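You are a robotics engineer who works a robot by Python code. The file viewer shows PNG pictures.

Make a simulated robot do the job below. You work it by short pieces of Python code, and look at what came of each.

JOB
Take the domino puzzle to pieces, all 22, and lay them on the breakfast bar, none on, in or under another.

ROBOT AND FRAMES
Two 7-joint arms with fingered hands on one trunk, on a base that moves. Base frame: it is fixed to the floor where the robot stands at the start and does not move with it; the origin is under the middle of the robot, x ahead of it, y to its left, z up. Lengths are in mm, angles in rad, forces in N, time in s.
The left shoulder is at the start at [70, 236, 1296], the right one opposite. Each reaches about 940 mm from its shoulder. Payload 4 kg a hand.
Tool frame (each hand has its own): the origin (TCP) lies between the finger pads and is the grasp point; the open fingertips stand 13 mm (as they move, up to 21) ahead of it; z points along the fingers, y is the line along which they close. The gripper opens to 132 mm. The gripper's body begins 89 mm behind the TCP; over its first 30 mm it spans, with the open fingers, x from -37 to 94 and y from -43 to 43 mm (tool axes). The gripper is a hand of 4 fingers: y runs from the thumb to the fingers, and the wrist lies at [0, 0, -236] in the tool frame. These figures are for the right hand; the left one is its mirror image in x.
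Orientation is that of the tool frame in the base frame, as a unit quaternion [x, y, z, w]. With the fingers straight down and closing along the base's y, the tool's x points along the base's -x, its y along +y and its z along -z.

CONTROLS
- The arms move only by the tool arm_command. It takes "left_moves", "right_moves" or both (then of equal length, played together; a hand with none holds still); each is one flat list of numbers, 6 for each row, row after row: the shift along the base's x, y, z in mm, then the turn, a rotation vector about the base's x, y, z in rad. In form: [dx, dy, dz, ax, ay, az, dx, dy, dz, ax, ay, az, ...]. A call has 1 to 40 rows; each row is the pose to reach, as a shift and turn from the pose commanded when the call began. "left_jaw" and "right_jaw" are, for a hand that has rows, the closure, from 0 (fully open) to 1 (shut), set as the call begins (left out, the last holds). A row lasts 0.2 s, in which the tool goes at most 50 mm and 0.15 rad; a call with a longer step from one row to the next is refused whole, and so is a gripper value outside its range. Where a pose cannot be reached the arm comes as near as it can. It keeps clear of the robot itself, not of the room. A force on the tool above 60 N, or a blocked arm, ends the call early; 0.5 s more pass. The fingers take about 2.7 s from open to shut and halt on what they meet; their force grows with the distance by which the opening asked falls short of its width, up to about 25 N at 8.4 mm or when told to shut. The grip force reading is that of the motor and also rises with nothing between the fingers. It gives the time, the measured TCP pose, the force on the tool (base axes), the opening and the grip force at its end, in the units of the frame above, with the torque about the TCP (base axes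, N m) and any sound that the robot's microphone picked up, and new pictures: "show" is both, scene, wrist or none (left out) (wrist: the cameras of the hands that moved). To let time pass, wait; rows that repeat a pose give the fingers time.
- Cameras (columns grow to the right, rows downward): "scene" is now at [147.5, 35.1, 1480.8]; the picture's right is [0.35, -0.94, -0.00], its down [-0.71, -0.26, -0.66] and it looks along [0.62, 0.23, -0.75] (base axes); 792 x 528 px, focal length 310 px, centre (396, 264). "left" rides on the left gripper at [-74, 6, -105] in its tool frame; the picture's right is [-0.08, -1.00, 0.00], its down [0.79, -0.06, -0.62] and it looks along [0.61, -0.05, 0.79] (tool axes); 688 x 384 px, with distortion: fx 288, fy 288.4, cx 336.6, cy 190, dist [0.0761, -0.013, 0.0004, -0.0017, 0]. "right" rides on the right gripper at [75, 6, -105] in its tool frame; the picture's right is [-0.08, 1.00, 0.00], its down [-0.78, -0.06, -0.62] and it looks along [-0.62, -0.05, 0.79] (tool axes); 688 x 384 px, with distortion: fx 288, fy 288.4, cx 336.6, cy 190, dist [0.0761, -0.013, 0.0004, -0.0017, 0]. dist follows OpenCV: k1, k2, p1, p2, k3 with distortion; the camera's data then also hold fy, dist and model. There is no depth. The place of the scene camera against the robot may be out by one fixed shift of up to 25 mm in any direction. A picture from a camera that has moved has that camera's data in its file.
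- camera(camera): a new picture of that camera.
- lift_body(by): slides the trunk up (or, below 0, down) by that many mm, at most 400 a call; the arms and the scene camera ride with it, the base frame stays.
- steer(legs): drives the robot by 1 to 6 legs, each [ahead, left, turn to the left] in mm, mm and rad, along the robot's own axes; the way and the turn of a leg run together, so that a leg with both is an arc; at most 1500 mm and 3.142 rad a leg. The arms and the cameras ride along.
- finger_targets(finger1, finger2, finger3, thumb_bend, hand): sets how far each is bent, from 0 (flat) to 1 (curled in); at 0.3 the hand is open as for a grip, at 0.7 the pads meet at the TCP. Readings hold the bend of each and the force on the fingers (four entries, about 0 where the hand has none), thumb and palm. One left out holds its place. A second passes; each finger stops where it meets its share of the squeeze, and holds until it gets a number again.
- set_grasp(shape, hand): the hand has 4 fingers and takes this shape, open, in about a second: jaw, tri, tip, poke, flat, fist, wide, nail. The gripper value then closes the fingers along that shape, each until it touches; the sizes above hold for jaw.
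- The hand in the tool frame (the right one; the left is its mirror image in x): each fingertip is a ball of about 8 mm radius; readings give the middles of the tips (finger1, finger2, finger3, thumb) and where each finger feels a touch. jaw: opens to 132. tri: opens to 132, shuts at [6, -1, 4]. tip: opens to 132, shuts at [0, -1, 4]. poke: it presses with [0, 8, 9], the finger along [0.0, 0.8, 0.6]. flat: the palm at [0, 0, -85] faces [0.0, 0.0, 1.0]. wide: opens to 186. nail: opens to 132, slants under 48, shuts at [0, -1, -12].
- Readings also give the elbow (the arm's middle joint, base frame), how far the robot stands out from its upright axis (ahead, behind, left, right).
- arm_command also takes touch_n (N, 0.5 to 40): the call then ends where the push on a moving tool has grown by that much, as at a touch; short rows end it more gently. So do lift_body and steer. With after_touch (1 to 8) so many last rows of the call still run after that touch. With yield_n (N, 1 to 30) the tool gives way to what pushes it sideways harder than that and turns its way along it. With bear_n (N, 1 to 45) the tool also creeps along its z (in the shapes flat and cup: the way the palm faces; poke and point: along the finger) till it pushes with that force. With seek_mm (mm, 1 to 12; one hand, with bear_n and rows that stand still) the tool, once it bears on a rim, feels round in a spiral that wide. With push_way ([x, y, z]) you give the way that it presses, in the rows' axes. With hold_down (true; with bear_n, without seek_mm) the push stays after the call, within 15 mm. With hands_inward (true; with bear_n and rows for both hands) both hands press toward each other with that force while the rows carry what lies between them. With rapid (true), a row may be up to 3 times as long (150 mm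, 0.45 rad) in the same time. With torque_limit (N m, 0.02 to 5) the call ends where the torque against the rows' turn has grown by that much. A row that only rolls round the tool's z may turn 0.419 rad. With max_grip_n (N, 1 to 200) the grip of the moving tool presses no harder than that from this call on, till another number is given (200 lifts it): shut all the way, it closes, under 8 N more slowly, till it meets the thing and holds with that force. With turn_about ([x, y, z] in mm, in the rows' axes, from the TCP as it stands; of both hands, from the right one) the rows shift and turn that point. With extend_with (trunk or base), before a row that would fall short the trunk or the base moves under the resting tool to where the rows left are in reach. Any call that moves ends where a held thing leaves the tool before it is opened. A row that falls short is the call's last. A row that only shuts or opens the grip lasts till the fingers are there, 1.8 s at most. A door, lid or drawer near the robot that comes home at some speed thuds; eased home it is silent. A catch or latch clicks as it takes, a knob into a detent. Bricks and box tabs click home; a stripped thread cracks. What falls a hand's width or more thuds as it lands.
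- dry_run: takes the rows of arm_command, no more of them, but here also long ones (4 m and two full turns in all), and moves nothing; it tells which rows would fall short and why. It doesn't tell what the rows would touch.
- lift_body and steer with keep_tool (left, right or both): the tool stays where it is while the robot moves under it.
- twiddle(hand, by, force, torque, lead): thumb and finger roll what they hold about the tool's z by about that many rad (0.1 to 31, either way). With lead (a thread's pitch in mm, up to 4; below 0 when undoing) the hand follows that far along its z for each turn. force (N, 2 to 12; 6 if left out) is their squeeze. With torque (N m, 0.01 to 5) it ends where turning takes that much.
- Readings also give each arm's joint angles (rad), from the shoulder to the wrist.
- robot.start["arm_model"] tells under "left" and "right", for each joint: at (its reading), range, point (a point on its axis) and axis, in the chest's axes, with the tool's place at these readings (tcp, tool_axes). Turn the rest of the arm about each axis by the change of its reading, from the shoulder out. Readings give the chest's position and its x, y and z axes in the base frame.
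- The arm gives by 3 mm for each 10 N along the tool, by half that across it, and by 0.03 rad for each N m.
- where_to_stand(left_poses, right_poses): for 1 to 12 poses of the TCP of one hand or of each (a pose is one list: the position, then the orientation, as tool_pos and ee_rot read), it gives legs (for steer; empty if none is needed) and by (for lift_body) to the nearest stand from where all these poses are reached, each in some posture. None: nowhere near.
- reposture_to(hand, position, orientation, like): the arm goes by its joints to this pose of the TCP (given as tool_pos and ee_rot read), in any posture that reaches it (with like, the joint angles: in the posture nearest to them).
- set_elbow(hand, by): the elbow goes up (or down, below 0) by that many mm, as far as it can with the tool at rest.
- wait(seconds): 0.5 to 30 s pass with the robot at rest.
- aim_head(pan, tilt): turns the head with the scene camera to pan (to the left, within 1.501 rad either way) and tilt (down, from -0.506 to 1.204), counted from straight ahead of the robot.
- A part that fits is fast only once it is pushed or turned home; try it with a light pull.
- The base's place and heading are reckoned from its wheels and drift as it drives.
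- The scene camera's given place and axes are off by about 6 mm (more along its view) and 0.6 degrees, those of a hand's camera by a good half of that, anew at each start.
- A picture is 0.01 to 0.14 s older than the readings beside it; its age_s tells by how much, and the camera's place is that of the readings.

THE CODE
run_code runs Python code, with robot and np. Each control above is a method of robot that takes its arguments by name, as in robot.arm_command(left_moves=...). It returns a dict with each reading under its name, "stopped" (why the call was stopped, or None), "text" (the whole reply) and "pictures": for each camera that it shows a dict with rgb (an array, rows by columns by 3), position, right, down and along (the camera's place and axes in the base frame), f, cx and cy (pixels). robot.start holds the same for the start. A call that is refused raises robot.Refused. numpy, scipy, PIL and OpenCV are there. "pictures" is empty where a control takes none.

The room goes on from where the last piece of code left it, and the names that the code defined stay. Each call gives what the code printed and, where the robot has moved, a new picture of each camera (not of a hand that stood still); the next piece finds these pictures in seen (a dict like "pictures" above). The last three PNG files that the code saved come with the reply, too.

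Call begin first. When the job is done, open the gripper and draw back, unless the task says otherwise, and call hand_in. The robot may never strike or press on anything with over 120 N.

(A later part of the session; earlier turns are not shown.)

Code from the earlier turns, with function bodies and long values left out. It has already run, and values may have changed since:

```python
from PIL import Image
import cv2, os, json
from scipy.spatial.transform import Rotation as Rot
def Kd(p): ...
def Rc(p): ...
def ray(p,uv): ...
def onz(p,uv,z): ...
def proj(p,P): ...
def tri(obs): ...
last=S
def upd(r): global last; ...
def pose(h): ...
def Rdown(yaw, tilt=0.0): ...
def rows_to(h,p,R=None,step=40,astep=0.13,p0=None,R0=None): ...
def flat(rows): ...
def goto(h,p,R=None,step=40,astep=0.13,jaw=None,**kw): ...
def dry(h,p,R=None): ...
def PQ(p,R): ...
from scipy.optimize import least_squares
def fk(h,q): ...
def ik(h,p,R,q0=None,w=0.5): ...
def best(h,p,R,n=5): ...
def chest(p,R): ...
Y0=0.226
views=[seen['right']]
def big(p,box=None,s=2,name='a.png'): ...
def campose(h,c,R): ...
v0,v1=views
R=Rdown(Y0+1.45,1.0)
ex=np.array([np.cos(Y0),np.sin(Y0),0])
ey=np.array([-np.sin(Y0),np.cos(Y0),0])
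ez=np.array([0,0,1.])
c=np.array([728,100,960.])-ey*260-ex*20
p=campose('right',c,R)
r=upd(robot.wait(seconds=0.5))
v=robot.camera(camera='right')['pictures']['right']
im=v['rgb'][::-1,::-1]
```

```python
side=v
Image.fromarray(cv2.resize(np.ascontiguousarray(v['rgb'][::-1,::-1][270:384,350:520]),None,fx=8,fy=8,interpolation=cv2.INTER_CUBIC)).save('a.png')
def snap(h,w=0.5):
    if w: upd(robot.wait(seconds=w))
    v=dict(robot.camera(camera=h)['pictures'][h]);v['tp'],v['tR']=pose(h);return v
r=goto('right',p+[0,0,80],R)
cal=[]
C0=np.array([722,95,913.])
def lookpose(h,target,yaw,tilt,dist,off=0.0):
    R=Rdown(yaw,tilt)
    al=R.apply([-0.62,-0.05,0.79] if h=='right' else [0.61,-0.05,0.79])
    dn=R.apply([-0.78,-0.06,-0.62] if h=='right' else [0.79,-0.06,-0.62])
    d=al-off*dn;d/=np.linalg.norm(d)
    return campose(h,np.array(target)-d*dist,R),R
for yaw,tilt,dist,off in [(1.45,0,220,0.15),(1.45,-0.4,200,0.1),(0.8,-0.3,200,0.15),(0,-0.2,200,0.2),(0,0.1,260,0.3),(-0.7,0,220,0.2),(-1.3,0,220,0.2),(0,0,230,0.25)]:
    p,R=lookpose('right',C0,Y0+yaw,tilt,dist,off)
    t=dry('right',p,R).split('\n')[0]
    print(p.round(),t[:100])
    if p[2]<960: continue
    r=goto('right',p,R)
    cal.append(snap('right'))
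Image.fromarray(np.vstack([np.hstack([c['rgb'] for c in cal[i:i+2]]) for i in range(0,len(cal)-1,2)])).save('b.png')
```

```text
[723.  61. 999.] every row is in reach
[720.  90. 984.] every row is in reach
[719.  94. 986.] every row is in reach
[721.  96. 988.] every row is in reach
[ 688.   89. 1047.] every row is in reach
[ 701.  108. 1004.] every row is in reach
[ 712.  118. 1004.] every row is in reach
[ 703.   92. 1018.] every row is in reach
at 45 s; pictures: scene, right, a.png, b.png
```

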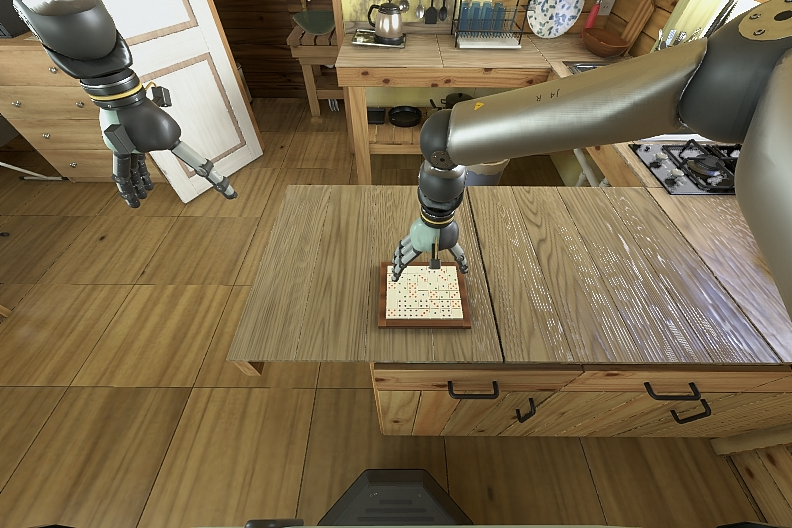

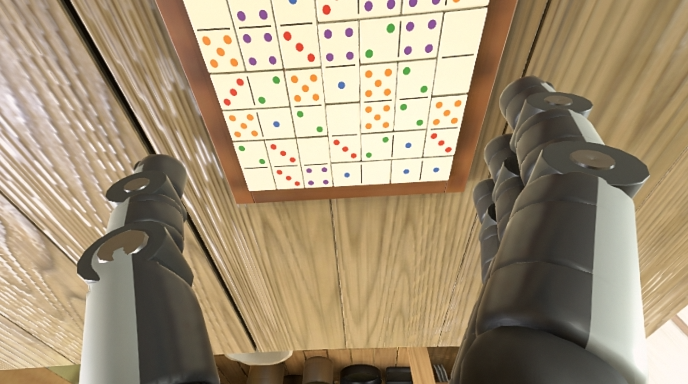

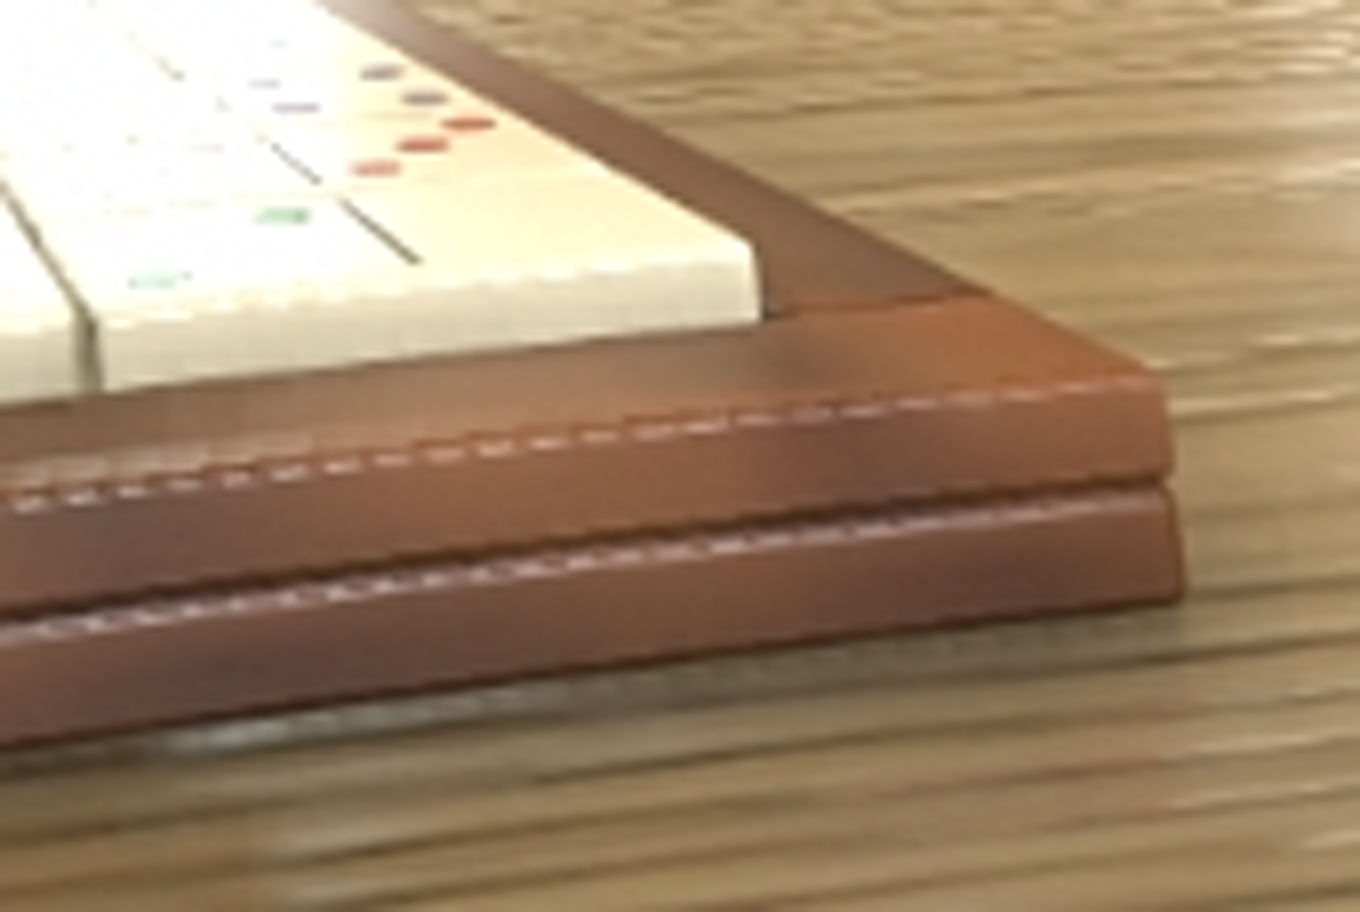

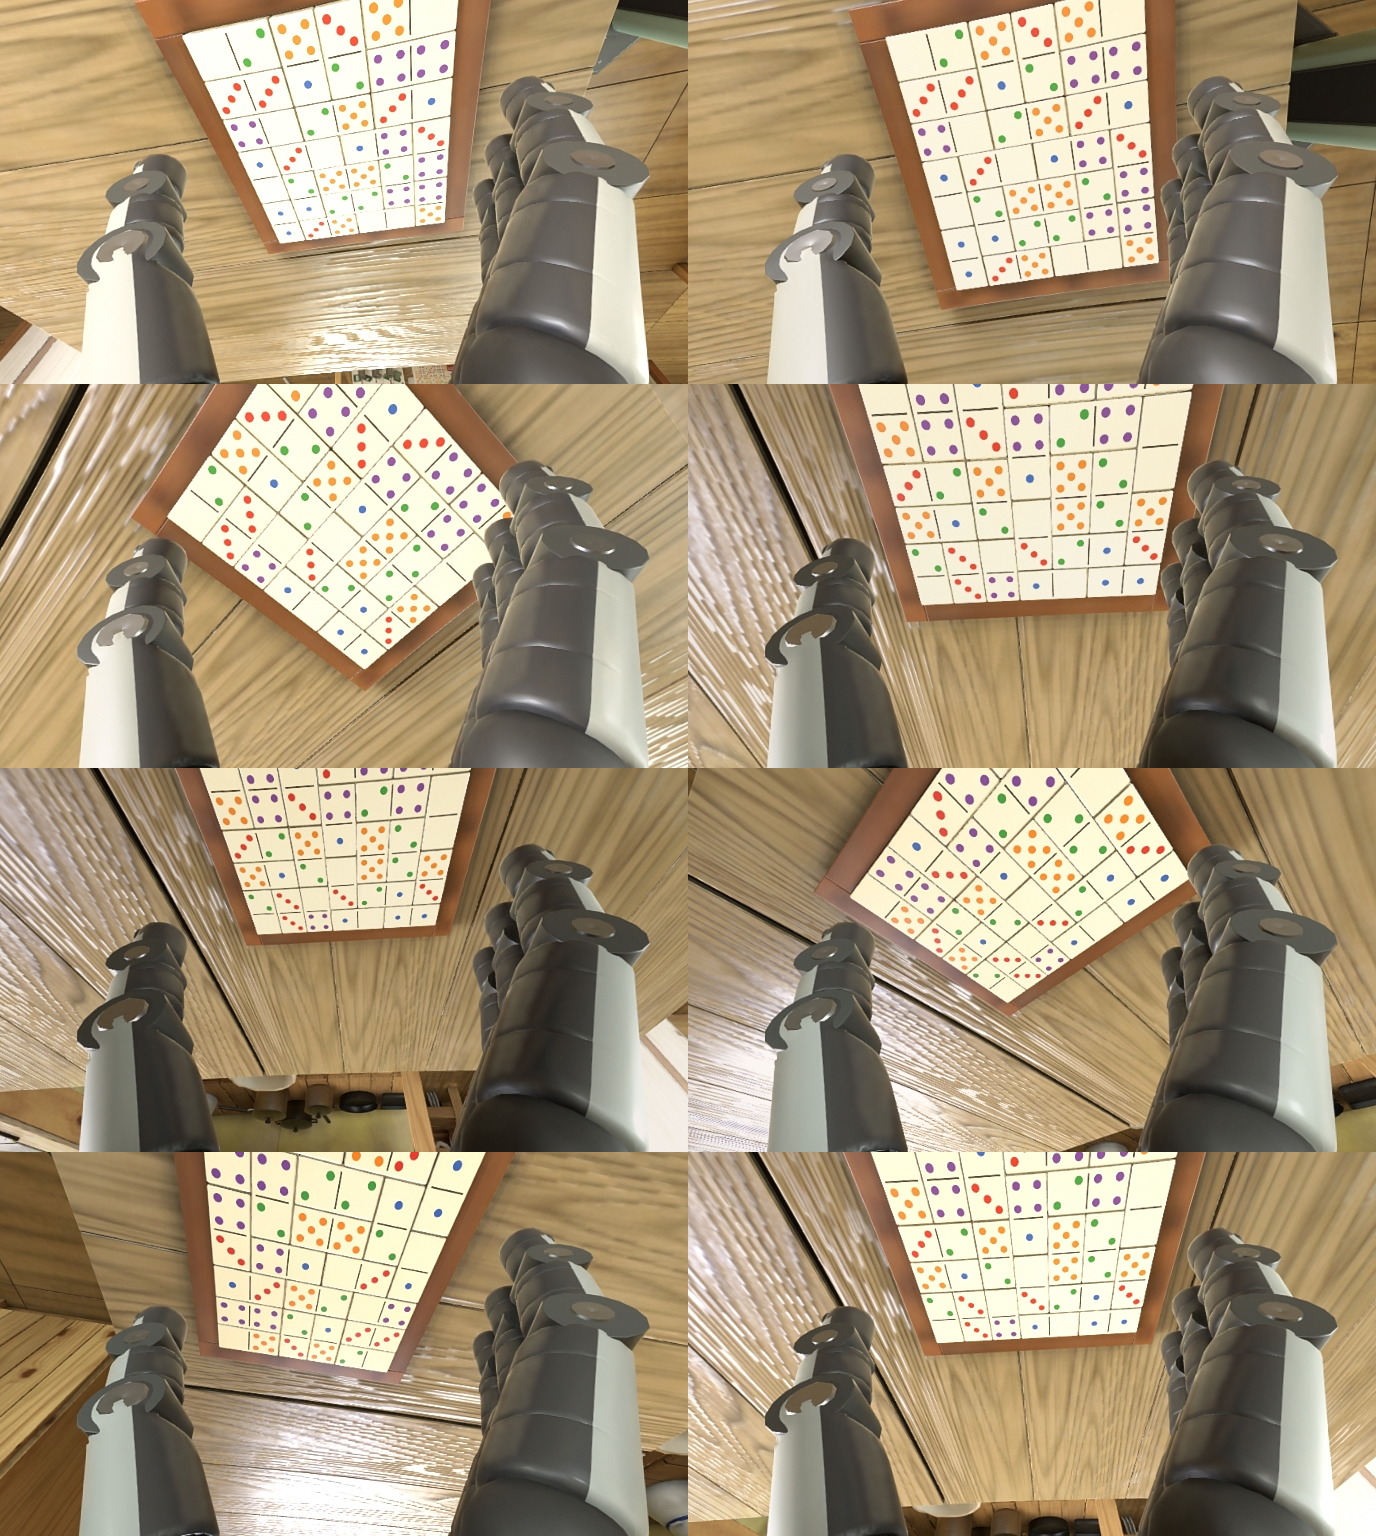

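```python
from scipy import ndimage as ndi
def pips(v):
    im=v['rgb'];hsv=cv2.cvtColor(im,cv2.COLOR_RGB2HSV).astype(int)
    white=((im.min(2)>165)&(im[...,0]>205)&(im[...,1]>200))
    holes=ndi.binary_fill_holes(white)&~white
    lab,n=ndi.label(holes);out=[]
    for i,sl in enumerate(ndi.find_objects(lab)):
        m=lab[sl]==i+1
        if not 8<=m.sum()<900:continue
        ys,xs=np.nonzero(m);ys=ys+sl[0].start;xs=xs+sl[1].start
        ev=np.linalg.eigvalsh(np.cov(xs,ys))
        if ev[1]>9*ev[0]:continue
        c=im[ys,xs].astype(float);k=np.argsort(c.sum(1))[:max(3,len(c)//3)];c=c[k].mean(0)
        h,s,vv=cv2.cvtColor(np.uint8([[c]]),cv2.COLOR_RGB2HSV)[0,0]
        if s<55:continue
        col=3 if (h<9 or h>170) else 5 if h<24 else 2 if 38<h<85 else 1 if 85<=h<124 else 4 if 124<=h<=170 else None
        if col:out.append((xs.mean(),ys.mean(),col,m.sum()))
    return np.array(out).reshape(-1,4)
G=[[0,4,1,3,4,4,5],[5,4,3,4,2,4,0],[3,2,5,1,5,2,0],[5,1,2,0,5,2,5],[2,3,0,3,2,1,3],[0,3,4,1,0,1,1]]
DOM=[((0,0),(0,1)),((1,0),(1,1)),((2,0),(2,1)),((3,0),(4,0)),((5,0),(6,0)),((3,1),(3,2)),((4,1),(5,1)),((6,1),(6,2)),((0,2),(1,2)),((2,2),(2,3)),((4,2),(4,3)),((5,2),(5,3)),((0,3),(1,3)),((3,3),(3,4)),((6,3),(6,4)),((0,4),(0,5)),((1,4),(1,5)),((2,4),(2,5)),((4,4),(5,4)),((3,5),(4,5)),((5,5),(6,5))]
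model=[]
for di,(a,b) in enumerate(DOM):
    vert=a[0]==b[0]
    for (c,r_) in (a,b):
        n=G[r_][c];s=1 if vert else -1
        o={0:[],1:[(0,0)],2:[(-1,-s),(1,s)],3:[(-1,-s),(0,0),(1,s)],4:[(-1,-1),(1,1),(1,-1),(-1,1)],5:[(-1,-1),(1,1),(1,-1),(-1,1),(0,0)]}[n]
        for oc,or_ in o:model.append((c,r_,oc,or_,n,di))
model=np.array(model,float)
def gridpts(g):
    x,y,z,yaw,pit,po=g
    u=(model[:,1]-2.5)*pit+model[:,3]*po;w=(model[:,0]-3)*pit+model[:,2]*po
    return np.c_[x+u*np.cos(yaw)-w*np.sin(yaw),y+u*np.sin(yaw)+w*np.cos(yaw),np.full(len(u),z)]
def corr(v,m):
    w=dict(v);M=Rc(v)
    w['position']=np.array(v['position'])+M.T@m[:3]
    M2=Rot.from_rotvec(m[3:6]).as_matrix()@M
    w['right'],w['down'],w['along']=M2
    return w
g=np.array([710,96,913,0.215,26,6.8]);mR=np.zeros(6)
det=[pips(v) for v in cal];print([len(d) for d in det])
def match(v,d,g,m,thr):
    P=gridpts(g);Q=onz(corr(v,m),d[:,:2],g[2]);out=[]
    for j in range(len(d)):
        dist=np.linalg.norm(P-Q[j],axis=1)+1000*(model[:,4]!=d[j,2]);i=dist.argmin()
        if dist[i]<thr:out.append((i,j))
    return np.array(out,int).reshape(-1,2)
for k in (3,7):
    Q=onz(cal[k],det[k][det[k][:,2]==1,:2],913);print(Q.round(1)[:,:2].tolist())
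print(gridpts(g)[model[:,4]==1].round(1)[:,:2].tolist())
```

```text
[108, 105, 94, 88, 88, 97, 92, 89]
[[697.1, 93.4], [733.9, 47.9], [737.1, 155.1], [756.8, 186.2], [762.3, 161.1], [773.3, 110.3]]
[[695.6, 93.5], [732.5, 47.9], [735.6, 155.5], [755.6, 186.7], [761.0, 161.5], [772.3, 110.6]]
[[652.0, 56.7], [697.3, 93.2], [733.8, 48.0], [737.0, 155.1], [773.5, 109.9], [762.4, 160.7], [756.9, 186.1]]
at 45 s; pictures: none, as the robot has not moved
```

```python
def bundle(cal,det,g,m,fixg=False):
    for thr in (5,3,3):
        M=[match(v,d,g,m,thr) for v,d in zip(cal,det)]
        def f(x):
            P=gridpts(x[:6]);o=[]
            for v,d,mm in zip(cal,det,M):
                o.append((proj(corr(v,x[6:]),P[mm[:,0]])-d[mm[:,1],:2]).ravel())
            o.append(x[6:9]*0.3);o.append(x[9:]*100)
            if fixg:o.append((x[2:6]-g[2:6])*1000)
            return np.concatenate(o)
        s=least_squares(f,np.r_[g,m],loss='soft_l1');g=s.x[:6];m=s.x[6:]
    for v,d,mm in zip(cal,det,M):
        e=gridpts(g)[mm[:,0]]-onz(corr(v,m),d[mm[:,1],:2],g[2]);print(len(mm),e.mean(0).round(2)[:2],e.std(0).round(2)[:2])
    return g,m
g,mR=bundle(cal,det,g,mR);print(g.round(3),mR.round(4))
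sd=corr(side,mR)
# heights at the far right corner in the side view
def px(X,Y): return (687-(350+(X+.5)/8-.5),383-(270+(Y+.5)/8-.5))
u=np.array([np.cos(g[3]),np.sin(g[3]),0]);w=np.array([-np.sin(g[3]),np.cos(g[3]),0])
def onplane(v,uv,P,n):
    d=ray(v,uv)[0];o=np.array(v['position']);return o+d*((P-o)@n)/(d@n)
def loc(P): P=np.array(P)-g[:3];return np.array([P@u,P@w,P@ez])
Pd=g[:3]-w*3.5*g[4]
for n,q_ in [('dom top',(752,243)),('dom/rim',(762,320))]:print(n,loc(onplane(sd,px(*q_),Pd,w)).round(1))
for off in (16,18,20):
  for n,q_ in [('rim top',(1160,375)),('joint',(1168,480)),('bottom',(1183,598))]:print(off,n,loc(onplane(sd,px(*q_),Pd-w*off,w)).round(1))
```

```text
104 [-0.68 -0.39] [0.24 0.42]
105 [0.17 0.09] [0.28 0.27]
93 [0.16 0.16] [0.26 0.27]
87 [-0.31 -0.07] [0.32 0.5 ]
87 [0.4  0.11] [0.46 0.28]
94 [-0.51 -0.36] [0.31 0.26]
92 [0.32 0.63] [0.27 0.29]
88 [ 0.65 -0.27] [0.45 0.3 ]
[7.12804e+02 9.77250e+01 9.16851e+02 2.52000e-01 2.50980e+01 6.49900e+00] [-1.4037 -1.3463  5.8176  0.021  -0.0212  0.0305]
dom top [ 74.9 -87.8  -0.3]
dom/rim [ 75.2 -87.8  -5.7]
16 rim top [  95.1 -103.8   -6.1]
16 joint [  94.8 -103.8  -12.7]
16 bottom [  94.9 -103.8  -20. ]
18 rim top [  93.8 -105.8   -5.4]
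18 joint [  93.5 -105.8  -11.9]
18 bottom [  93.6 -105.8  -19.1]
20 rim top [  92.4 -107.8   -4.8]
20 joint [  92.1 -107.8  -11.2]
20 bottom [  92.2 -107.8  -18.3]
at 45 s; pictures: none, as the robot has not moved
```

```python
def bundle2(cal,det,g,m,sp=0.6,sa=0.003,fixg=False):
    M=[match(v,d,g,m,4) for v,d in zip(cal,det)];n=len(cal)
    def f(x):
        P=gridpts(x[:6]);o=[]
        for k,(v,d,mm) in enumerate(zip(cal,det,M)):
            e=x[12+6*k:18+6*k]
            o.append((proj(corr(v,x[6:12]+e),P[mm[:,0]])-d[mm[:,1],:2]).ravel()/0.6)
            o.append(e[:3]/sp);o.append(e[3:]/sa)
        o.append(x[6:9]/2.5);o.append(x[9:12]/0.006)
        if fixg:o.append((x[2:6]-g[2:6])*np.array([3,1000,1000,1000]))
        return np.concatenate(o)
    s=least_squares(f,np.r_[g,m,np.zeros(6*n)],x_scale='jac')
    print('cost',s.cost,len(s.fun));print(s.x[12:].reshape(n,6).round(3))
    return s.x[:6],s.x[6:12]
np.set_printoptions(suppress=True,linewidth=150)
g2,m2=bundle2(cal,det,g,mR);print(g2.round(3),m2.round(4))
v=cal[-1]
T=v['tp']+v['tR'].apply(np.array(last['right_fingertips']))
for mm in (np.zeros(6),mR,m2):print(proj(corr(v,mm),T).round(1).tolist())
print([ (c['tp'].tolist(), (c['tR'].inv().apply(c['position']-c['tp'])).round(1).tolist()) for c in cal])
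big(v,(90,60,600,260),3)
```

```text
cost 159.50465323605906 1554
[[ 0.678 -0.39  -0.424 -0.001 -0.001 -0.001]
 [ 0.052  0.022  0.35   0.    -0.    -0.   ]
 [ 0.154  0.153  0.458  0.     0.001 -0.001]
 [-0.174  0.04  -0.888 -0.     0.    -0.001]
 [-0.088  0.565  0.354  0.002  0.     0.002]
 [-0.412 -0.372 -0.283 -0.     0.     0.001]
 [ 0.22  -0.147 -0.779 -0.001 -0.002 -0.   ]
 [-0.327  0.224  1.247  0.002  0.001  0.001]]
[712.691  98.294 914.445   0.216  26.032   6.743] [ 1.8019  1.6493  0.6046  0.0081 -0.0007  0.0011]
[[517.2, 106.3], [500.0, 157.1], [487.1, 196.6], [174.3, 180.3]]
[[525.7, 105.6], [504.1, 158.0], [488.1, 198.2], [161.5, 171.3]]
[[513.8, 99.2], [496.5, 150.9], [483.7, 191.0], [169.1, 174.0]]
[([720.6, 60.9, 997.4], [74.9, 6.1, -105.1]), ([720.3, 89.5, 987.5], [74.1, 6.4, -104.0]), ([718.5, 93.9, 983.1], [75.2, 5.3, -105.8]), ([720.9, 94.4, 989.7], [73.9, 6.6, -103.0]), ([688.8, 88.8, 1047.4], [75.9, 6.5, -106.0]), ([699.2, 109.9, 999.8], [73.5, 6.7, -105.7]), ([712.9, 117.9, 1007.1], [73.4, 5.4, -104.9]), ([701.9, 90.5, 1017.0], [74.4, 6.5, -106.9])]
at 45 s; pictures: a.png
```

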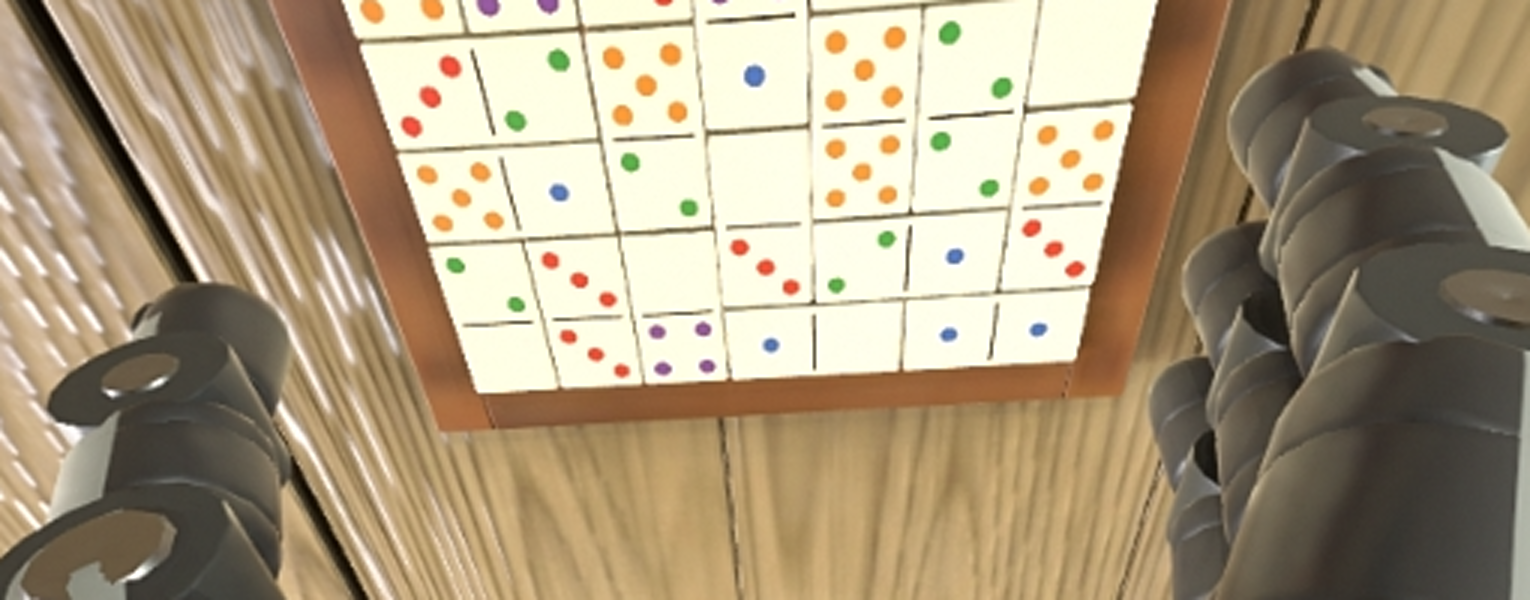

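```python
g,mR=g2,m2
u=np.array([np.cos(g[3]),np.sin(g[3]),0]);w=np.array([-np.sin(g[3]),np.cos(g[3]),0])
sd=corr(side,mR);Pd=g[:3]-w*3.5*g[4]
for n,q_ in [('dom top',(752,243)),('dom/rim',(762,320))]:print(n,loc(onplane(sd,px(*q_),Pd,w)).round(1))
for off in (18,):
  for n,q_ in [('rim top',(1160,375)),('joint',(1168,480)),('bottom',(1183,598))]:print(off,n,loc(onplane(sd,px(*q_),Pd-w*off,w)).round(1))
r=upd(robot.set_grasp(shape='nail',hand='right'))
print(r['right_fingertips'],r['right_width'],r['right_bend'],r['right_tool_pos'])
ims=[]
for j in (0.4,0.6,0.65,0.7,0.75,0.8,0.9,1.0):
    r=upd(robot.arm_command(right_moves=[0]*6,right_jaw=j))
    r=upd(robot.wait(seconds=0.5))
    print(j,r['right_fingertips'],r['right_width'],r['right_bend'],r['right_tool_pos'])
    if j in(0.6,0.7,0.8,1.0): ims.append(robot.camera(camera='right')['pictures']['right']['rgb'][100:384,150:550])
Image.fromarray(np.vstack([np.hstack(ims[:2]),np.hstack(ims[2:])])).resize((1400,994),Image.LANCZOS).save('a.png')
```

```text
dom top [ 76.  -91.1   0.3]
dom/rim [ 76.1 -91.1  -5.1]
18 rim top [  95.1 -109.1   -5.2]
18 joint [  94.6 -109.1  -11.8]
18 bottom [  94.5 -109.1  -19. ]
[[22.3, 101.1, -11.3], [0.4, 73.3, 4.8], [-22.7, 101.1, -10.6], [0.3, -75.6, 3.2]] 132.2 [0.03, 0.3, 0.03, 0.25] [701.8, 90.6, 1016.9]
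0.4 [[22.9, 100.5, -11.2], [0.2, 47.1, 5.7], [-23.0, 100.6, -10.5], [-0.4, -49.9, 3.9]] 78.9 [0.02, 0.46, 0.02, 0.47] [701.9, 90.5, 1016.9]
0.6 [[23.0, 101.3, -9.6], [-0.2, 34.2, -7.6], [-23.8, 100.1, -10.3], [0.1, -35.3, -10.0]] 52.3 [0.02, 0.57, 0.02, 0.42] [701.9, 90.5, 1016.9]
0.65 [[23.2, 102.6, -12.1], [0.0, 30.7, -10.8], [-23.5, 103.6, -11.3], [0.0, -32.6, -11.9]] 48.1 [0.01, 0.59, 0.01, 0.42] [701.9, 90.5, 1016.9]
0.7 [[23.7, 102.5, -11.3], [-0.2, 26.9, -11.2], [-23.2, 101.5, -11.0], [-0.6, -30.0, -11.8]] 38.8 [0.01, 0.63, 0.02, 0.44] [701.9, 90.5, 1016.9]
0.75 [[23.3, 102.7, -12.1], [0.1, 24.7, -11.0], [-22.5, 101.4, -12.0], [-0.6, -26.2, -13.6]] 32.4 [0.01, 0.65, 0.02, 0.5] [701.9, 90.5, 1016.9]
0.8 [[22.4, 103.2, -12.3], [-0.3, 20.4, -11.1], [-23.1, 101.9, -11.2], [-0.2, -23.5, -13.5]] 26.9 [0.01, 0.67, 0.01, 0.51] [701.9, 90.5, 1016.9]
0.9 [[22.6, 101.7, -10.3], [0.1, 14.4, -11.2], [-23.2, 100.2, -10.0], [0.1, -16.0, -13.0]] 13.1 [0.01, 0.71, 0.03, 0.55] [701.9, 90.5, 1016.9]
1.0 [[23.1, 88.9, -2.2], [0.1, 4.2, -12.0], [-22.2, 88.8, -2.1], [0.5, -7.1, -13.6]] 0.0 [0.15, 0.77, 0.15, 0.9] [701.9, 90.5, 1016.9]
at 60 s; pictures: scene, right, a.png
```

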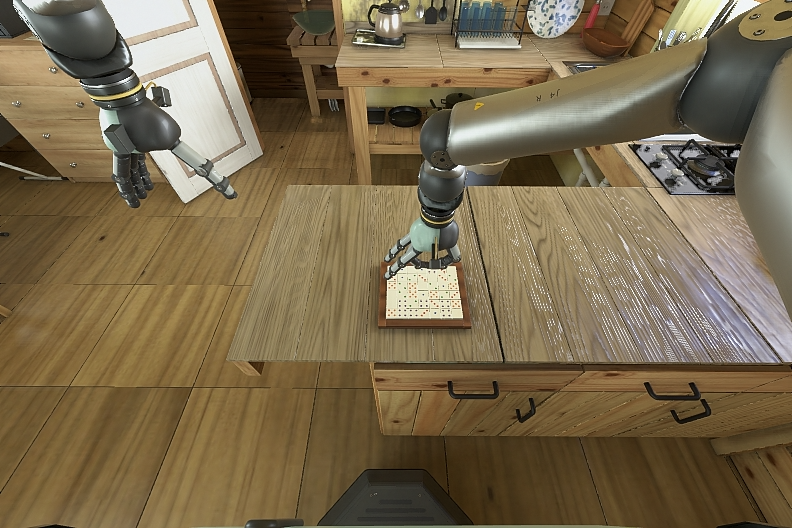

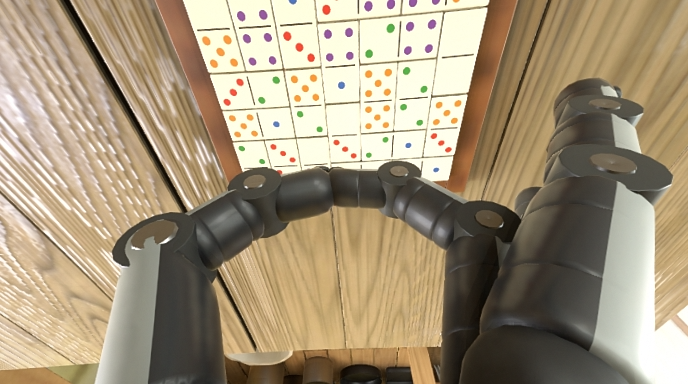

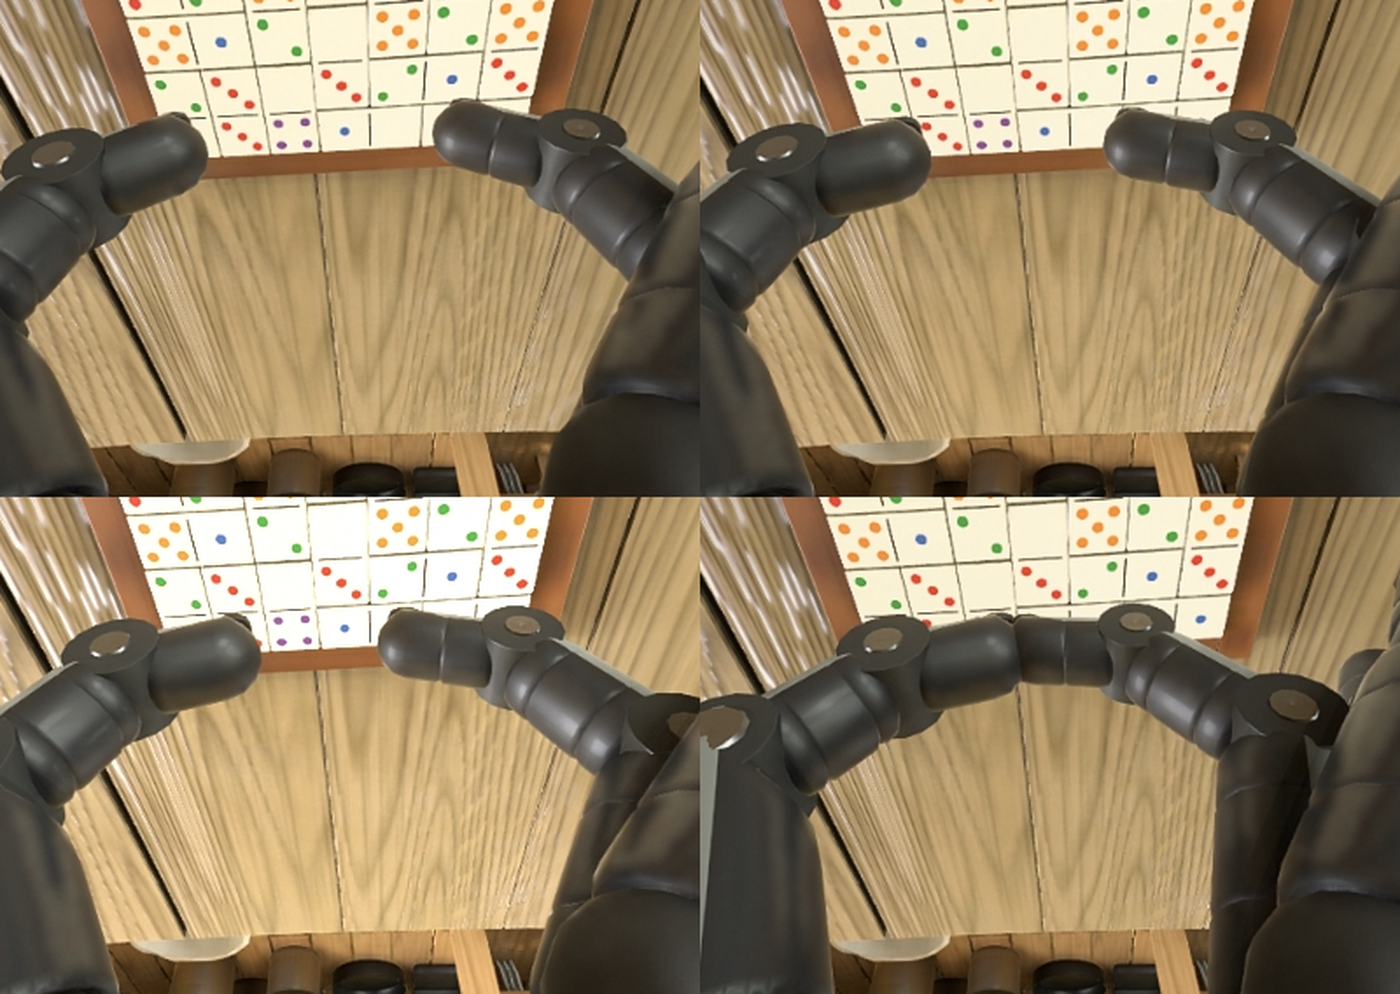

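```python
r=upd(robot.set_grasp(shape='tip',hand='right'))
ims=[]
for j in (0.5,0.7,0.8,0.95):
    r=upd(robot.arm_command(right_moves=[0]*6,right_jaw=j))
    r=upd(robot.wait(seconds=0.5))
    print(j,r['right_fingertips'],r['right_width'],r['right_bend'])
    ims.append(robot.camera(camera='right')['pictures']['right']['rgb'][80:384,150:550])
Image.fromarray(np.vstack([np.hstack(ims[:2]),np.hstack(ims[2:])])).save('a.png')
r=goto('right',[730,-60,1010],Rdown(g[3]+np.pi/2),jaw=0.6)
for i in range(6):
    print(last['time'],last['right_tool_pos'],last['chest position']);upd(robot.wait(seconds=0.5))
def W(a,b,c=0): return g[:3]+u*a+w*b+ez*c
# left hand: fingers lean toward -w, camera on the upper side
for name,R in (('camup',Rdown(g[3]-np.pi/2,0.75)),('camlow',Rdown(g[3]+np.pi/2,-0.75))):
    p=W(-65,105,3)
    b=best('left',*chest(p,R),5)
    print(name,R.apply([-74,6,-105]).round(),R.apply([0,1,0]).round(2),b, fk('left',b[1])[2][3].round())
```

```text
0.5 [[23.5, 98.6, -9.2], [0.0, 40.7, 4.8], [-22.6, 100.2, -11.2], [-0.2, -43.2, 4.2]] 65.7 [0.04, 0.5, 0.02, 0.5]
0.7 [[23.5, 98.6, -9.2], [-0.3, 27.4, 5.1], [-23.2, 98.8, -8.4], [0.2, -30.0, 2.4]] 41.7 [0.04, 0.58, 0.04, 0.57]
0.8 [[22.4, 97.6, -8.7], [-0.1, 22.0, 4.9], [-24.1, 101.6, -11.0], [0.4, -22.0, 3.7]] 24.9 [0.04, 0.62, 0.01, 0.62]
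0.95 [[23.1, 103.0, -12.5], [-0.1, 10.7, 5.6], [-23.1, 101.8, -12.1], [0.0, -12.7, 2.8]] 7.4 [0.01, 0.68, 0.02, 0.68]
73.6 [733.3, -59.1, 1009.9] [146.2, 35.7, 1380.7]
74.1 [733.3, -59.0, 1009.9] [146.2, 35.8, 1380.7]
74.6 [733.3, -59.0, 1009.9] [146.2, 35.8, 1380.7]
75.1 [733.3, -59.0, 1009.9] [146.2, 35.8, 1380.7]
75.7 [733.3, -59.0, 1009.9] [146.2, 35.8, 1380.7]
76.2 [733.3, -59.0, 1009.9] [146.2, 35.8, 1380.7]
camup [  2.  18. 127.] [ 0.98  0.21 -0.  ] (np.float64(0.5585803679914663), array([ 0.906734  ,  0.69435925, -1.28635505,  1.56624927, -0.90749963,  0.09733813,  2.21092625])) [ 297.  434. -168.]
camlow [-33. 121.  26.] [-0.98 -0.21  0.  ] (np.float64(0.6625221322368421), array([ 1.00640791,  0.71268451, -1.44699397,  1.58255073, -0.80355787,  0.14705251, -0.86879972])) [ 307.  439. -147.]
at 77 s; pictures: scene, right, a.png
```

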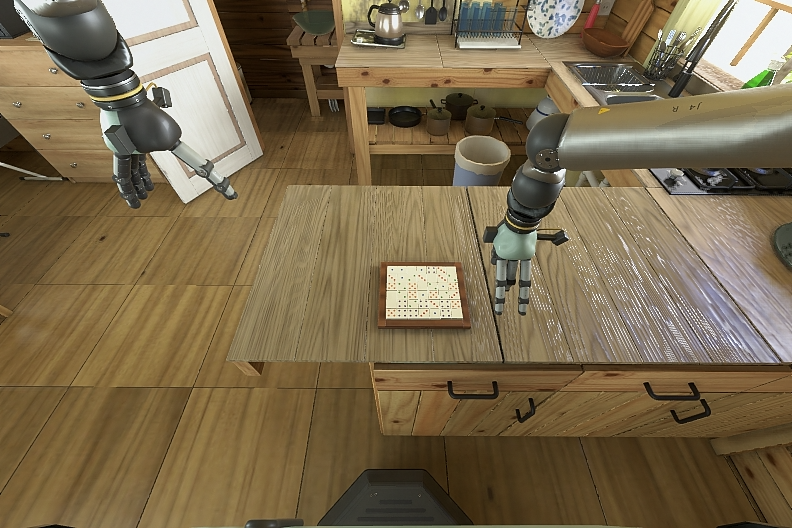

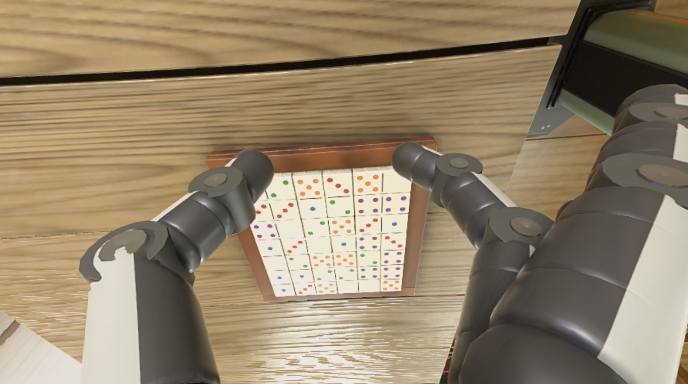

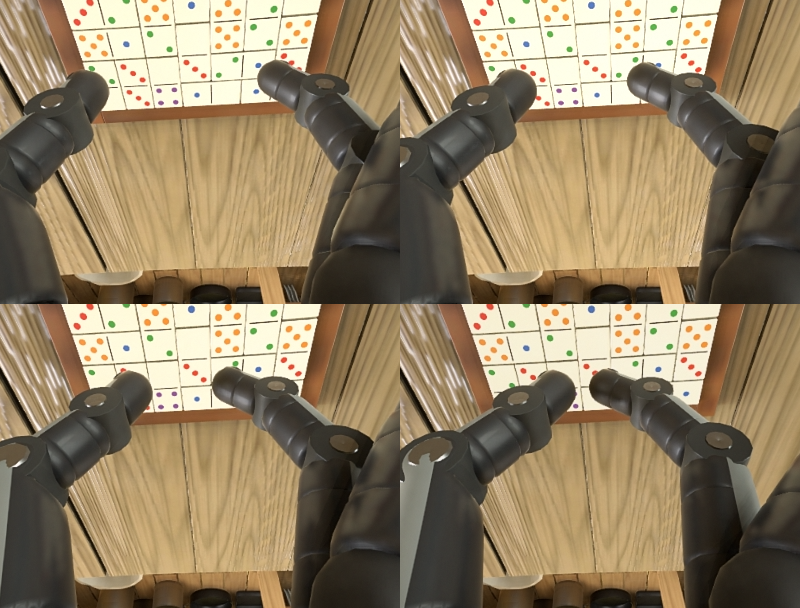

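```python
CMD={};NAV={}
def resync(h):
    CMD[h]=list(pose(h));NAV[h]=1
def blend(h):
    p,R=pose(h);NAV[h]=min(NAV[h]+1,12);k=1/NAV[h]
    CMD[h][0]=CMD[h][0]+k*(p-CMD[h][0])
    CMD[h][1]=Rot.from_rotvec(k*(R*CMD[h][1].inv()).as_rotvec())*CMD[h][1]
def go(h,p,R=None,step=40,astep=0.13,jaw=None,free=True,hold=0,**kw):
    p=np.array(p,float)
    if R is None:R=CMD[h][1]
    rows=rows_to(h,p,R,step,astep,*CMD[h]);rows+=[rows[-1]]*hold
    a={h+'_moves':flat(rows)}
    if jaw is not None:a[h+'_jaw']=float(jaw)
    r=upd(robot.arm_command(**a,**kw))
    if r['stopped']:
        print('STOP',r['stopped']);resync(h)
    else:
        CMD[h]=[p,R]
        e=np.linalg.norm(pose(h)[0]-p)
        if e>7: print('OFF by',(pose(h)[0]-p).round(1))
        elif free:blend(h)
    return r
def by(h,d,**kw): return go(h,CMD[h][0]+np.array(d,float),**kw)
RL=Rdown(g[3]+np.pi/2,-0.75)
p=W(-65,150,110)
q,e,m=ik('left',*chest(p,RL),np.array([1,0.71,-1.45,1.58,-0.8,0.15,-0.87]),w=3);print(q.round(2),e,m)
r=upd(robot.reposture_to(hand='left',position=p.tolist(),orientation=RL.as_quat().tolist(),like=q.tolist()))
CMD['left']=[p,RL];NAV['left']=6;resync('right')
print(r['stopped'],r['left_tool_pos'],p.round(1),r['left_joint angles'])
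r=upd(robot.set_grasp(shape='tip',hand='left'))
calL=[]
for yaw,tilt,dist,off in [(1.57,-0.2,230,0.2),(1.57,0.3,200,0.15),(0.8,0.3,200,0.15),(0,0.3,200,0.2),(0,0,250,0.25),(2.2,0,220,0.2)]:
    p,R=lookpose('left',W(0,10),g[3]+yaw,tilt,dist,off)
    print(p.round(),dry('left',p,R).split('\n')[0][:80])
```

```text
[ 1.26  0.9  -1.51  1.8  -0.86  0.26 -0.69] 0.005073513406284231 0.6074451971807402
None [616.1, 231.4, 1023.9] [ 617.   230.8 1024.4] [1.236, 0.902, -1.484, 1.808, -0.876, 0.255, -0.7]
[ 698.  154. 1008.] every row is in reach
[708. 109. 988.] left hand would fall short: row 9 (row 9: the arm would meet the other arm; shor
[710. 111. 988.] every row is in reach
[702. 108. 990.] every row is in reach
[ 735.  116. 1038.] every row is in reach
[ 692.  122. 1007.] every row is in reach
at 83 s; pictures: scene, left
```

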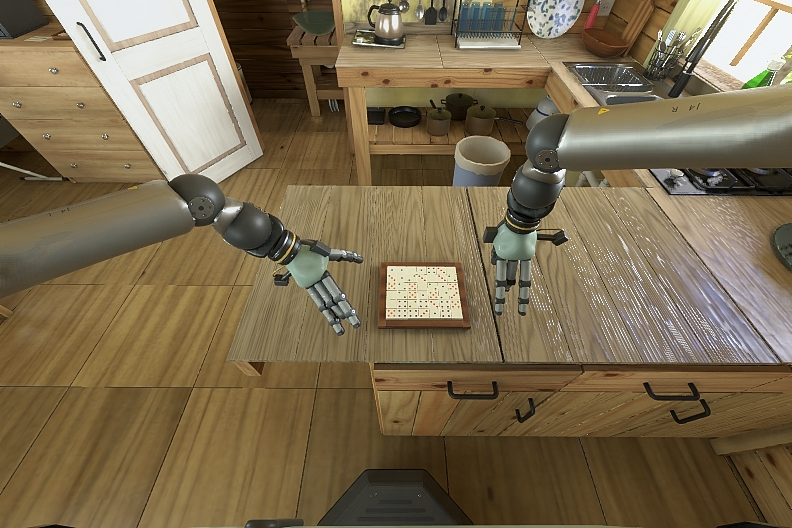

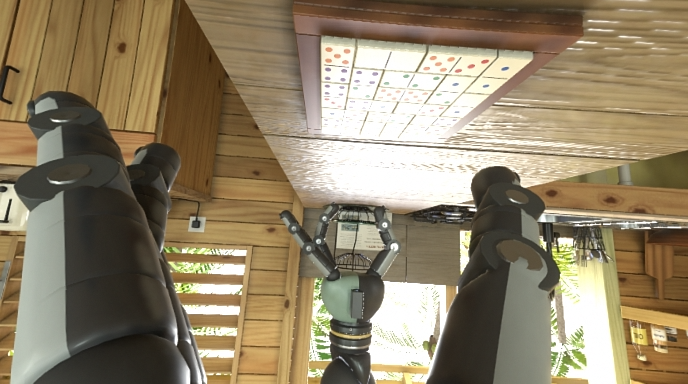

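```python
by('right',-w*160+ez*20)
for yaw,tilt,dist,off in [(1.57,-0.2,230,0.2),(1.57,0.3,200,0.15),(0.8,0.3,200,0.15),(0,0.3,200,0.2),(0,0,250,0.25),(2.2,0,220,0.2),(1.57,0,200,0.1)]:
    p,R=lookpose('left',W(0,10),g[3]+yaw,tilt,dist,off)
    go('left',p,R);calL.append(snap('left'))
    print((pose('left')[0]-CMD['left'][0]).round(1),(pose('left')[1]*CMD['left'][1].inv()).as_rotvec().round(3))
detL=[pips(v) for v in calL];print([len(d) for d in detL])
gL,mL=bundle2(calL,detL,g,np.zeros(6),sp=0.8,fixg=False);print(gL.round(3),mL.round(4),g.round(3))
```

```text
[ 0.5 -1.5 -0.1] [ 0.003  0.004 -0.005]
[-2.3  2.1  1.7] [-0.037 -0.007  0.   ]
[-1.5  2.7 -0.1] [-0.027  0.019  0.001]
[-1.4  4.   1.9] [-0.007  0.029  0.001]
[-1.   2.8 -0.3] [-0.006  0.025  0.   ]
[-1.1  2.2  0.1] [-0.011 -0.015  0.003]
[-0.3  3.1  1.1] [-0.018 -0.005  0.   ]
[98, 107, 103, 104, 105, 101, 101]
cost 360.9904566479832 878
[[ 0.458  0.657 -1.515  0.001  0.    -0.001]
 [-1.171 -1.464  5.763 -0.001 -0.001  0.004]
 [-0.311 -0.745 -3.817 -0.005  0.002 -0.002]
 [ 0.805 -0.055 -3.255 -0.002  0.001 -0.003]
 [ 0.093  1.661  0.664  0.001  0.003 -0.   ]
 [ 1.8    0.172 -0.632 -0.002 -0.    -0.001]
 [-1.584 -0.296  3.559  0.008 -0.007  0.002]]
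[712.645 100.752 923.414   0.211  23.948   6.184] [ 0.875  -0.6879  7.5033  0.0021 -0.0031 -0.0026] [712.691  98.294 914.445   0.216  26.032   6.743]
at 102 s; pictures: scene, right, left
```

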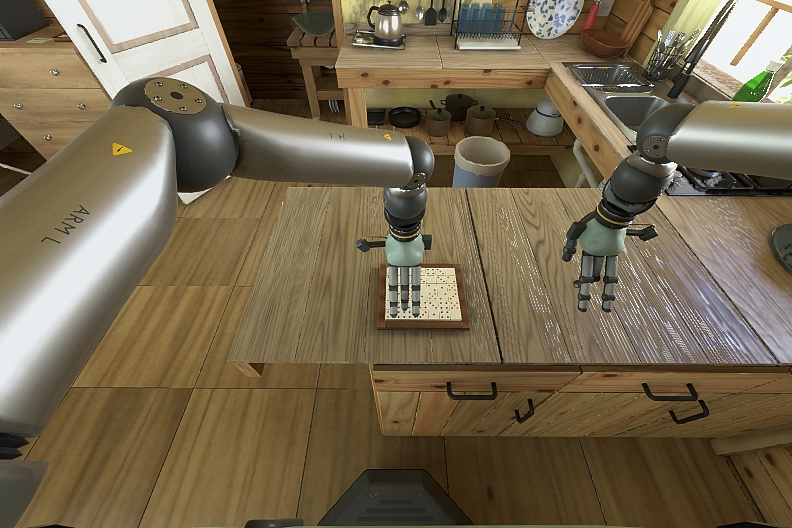

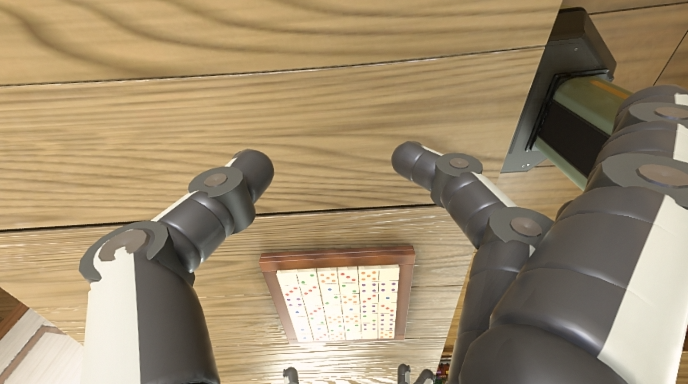

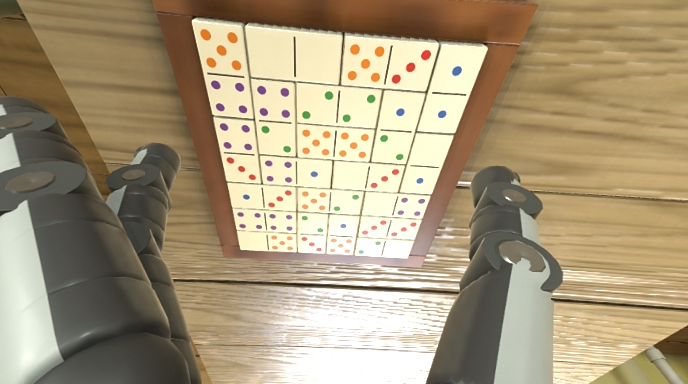

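```python
def match(v,d,g,m,thr,keep=None):
    P=gridpts(g);col=model[:,4].copy()
    if keep is not None:col[~keep]=-1
    v1=corr(v,m);Q=onz(v1,d[:,:2],g[2])
    same=col[:,None]==d[None,:,2]
    D=(P[:,None,:2]-Q[None,:,:2])
    c=D[same&(np.linalg.norm(D,axis=2)<16)]
    if len(c)<4:return np.zeros((0,2),int)
    sc=np.exp(-((c[:,None]-c[None])**2).sum(2)/(2*1.5**2)).sum(1);sh=c[sc.argmax()]
    Q[:,:2]+=sh;e=np.zeros(6)
    for t in (2.5,3,2.5,2):
        dist=np.linalg.norm(P[:,None]-Q[None],axis=2)+1000*~same
        mm=np.array([(dist[:,j].argmin(),j) for j in range(len(d)) if dist[:,j].min()<t],int).reshape(-1,2)
        if len(mm)<4:return mm
        e=least_squares(lambda e:np.r_[(proj(corr(v1,e),P[mm[:,0]])-d[mm[:,1],:2]).ravel(),e[:3]/8,e[3:]/0.03],e,loss='soft_l1').x
        Q=onz(corr(v1,e),d[:,:2],g[2])
    return mm
print([len(match(v,d,g,np.zeros(6),4)) for v,d in zip(calL,detL)],[len(match(v,d,g,mR,4)) for v,d in zip(cal,det)])
gL,mL=bundle2(calL,detL,g,np.zeros(6),sp=0.8,fixg=False);print(gL.round(3),mL.round(4),g.round(3))
gR,mR2=bundle2(cal,det,g,mR,sp=0.8,fixg=False);print(gR.round(3),mR2.round(4))
```

```text
[94, 105, 103, 104, 105, 98, 100] [104, 105, 93, 87, 87, 94, 92, 88]
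cost 138.39732922754433 1466
[[-0.421  0.234 -0.877  0.001 -0.     0.   ]
 [ 0.331 -0.5    0.321 -0.002 -0.002 -0.002]
 [-0.594 -0.266 -0.093 -0.001  0.001 -0.   ]
 [ 0.908 -0.28  -0.054 -0.001  0.    -0.001]
 [ 0.18   0.917  0.002  0.002  0.001  0.002]
 [-0.473  0.101  1.758  0.001  0.     0.002]
 [ 0.402 -0.355 -0.943  0.001 -0.    -0.001]]
[714.168  98.131 914.804   0.215  25.369   6.567] [ 3.2567 -1.4449  1.1034 -0.0025 -0.0016  0.0003] [712.691  98.294 914.445   0.216  26.032   6.743]
cost 156.04845091577386 1554
[[ 0.801 -0.472 -0.448 -0.001 -0.001 -0.001]
 [ 0.072  0.045  0.369  0.    -0.    -0.   ]
 [ 0.188  0.196  0.479  0.     0.001 -0.001]
 [-0.192  0.026 -0.902 -0.     0.    -0.001]
 [-0.1    0.713  0.39   0.002  0.     0.002]
 [-0.47  -0.455 -0.304  0.    -0.     0.001]
 [ 0.269 -0.188 -0.805 -0.001 -0.002  0.   ]
 [-0.385  0.299  1.297  0.001  0.001  0.   ]]
[712.696  98.289 914.309   0.216  26.029   6.743] [ 1.7839  1.5945  0.7381  0.008  -0.0006  0.001 ]
at 102 s; pictures: none, as the robot has not moved
```

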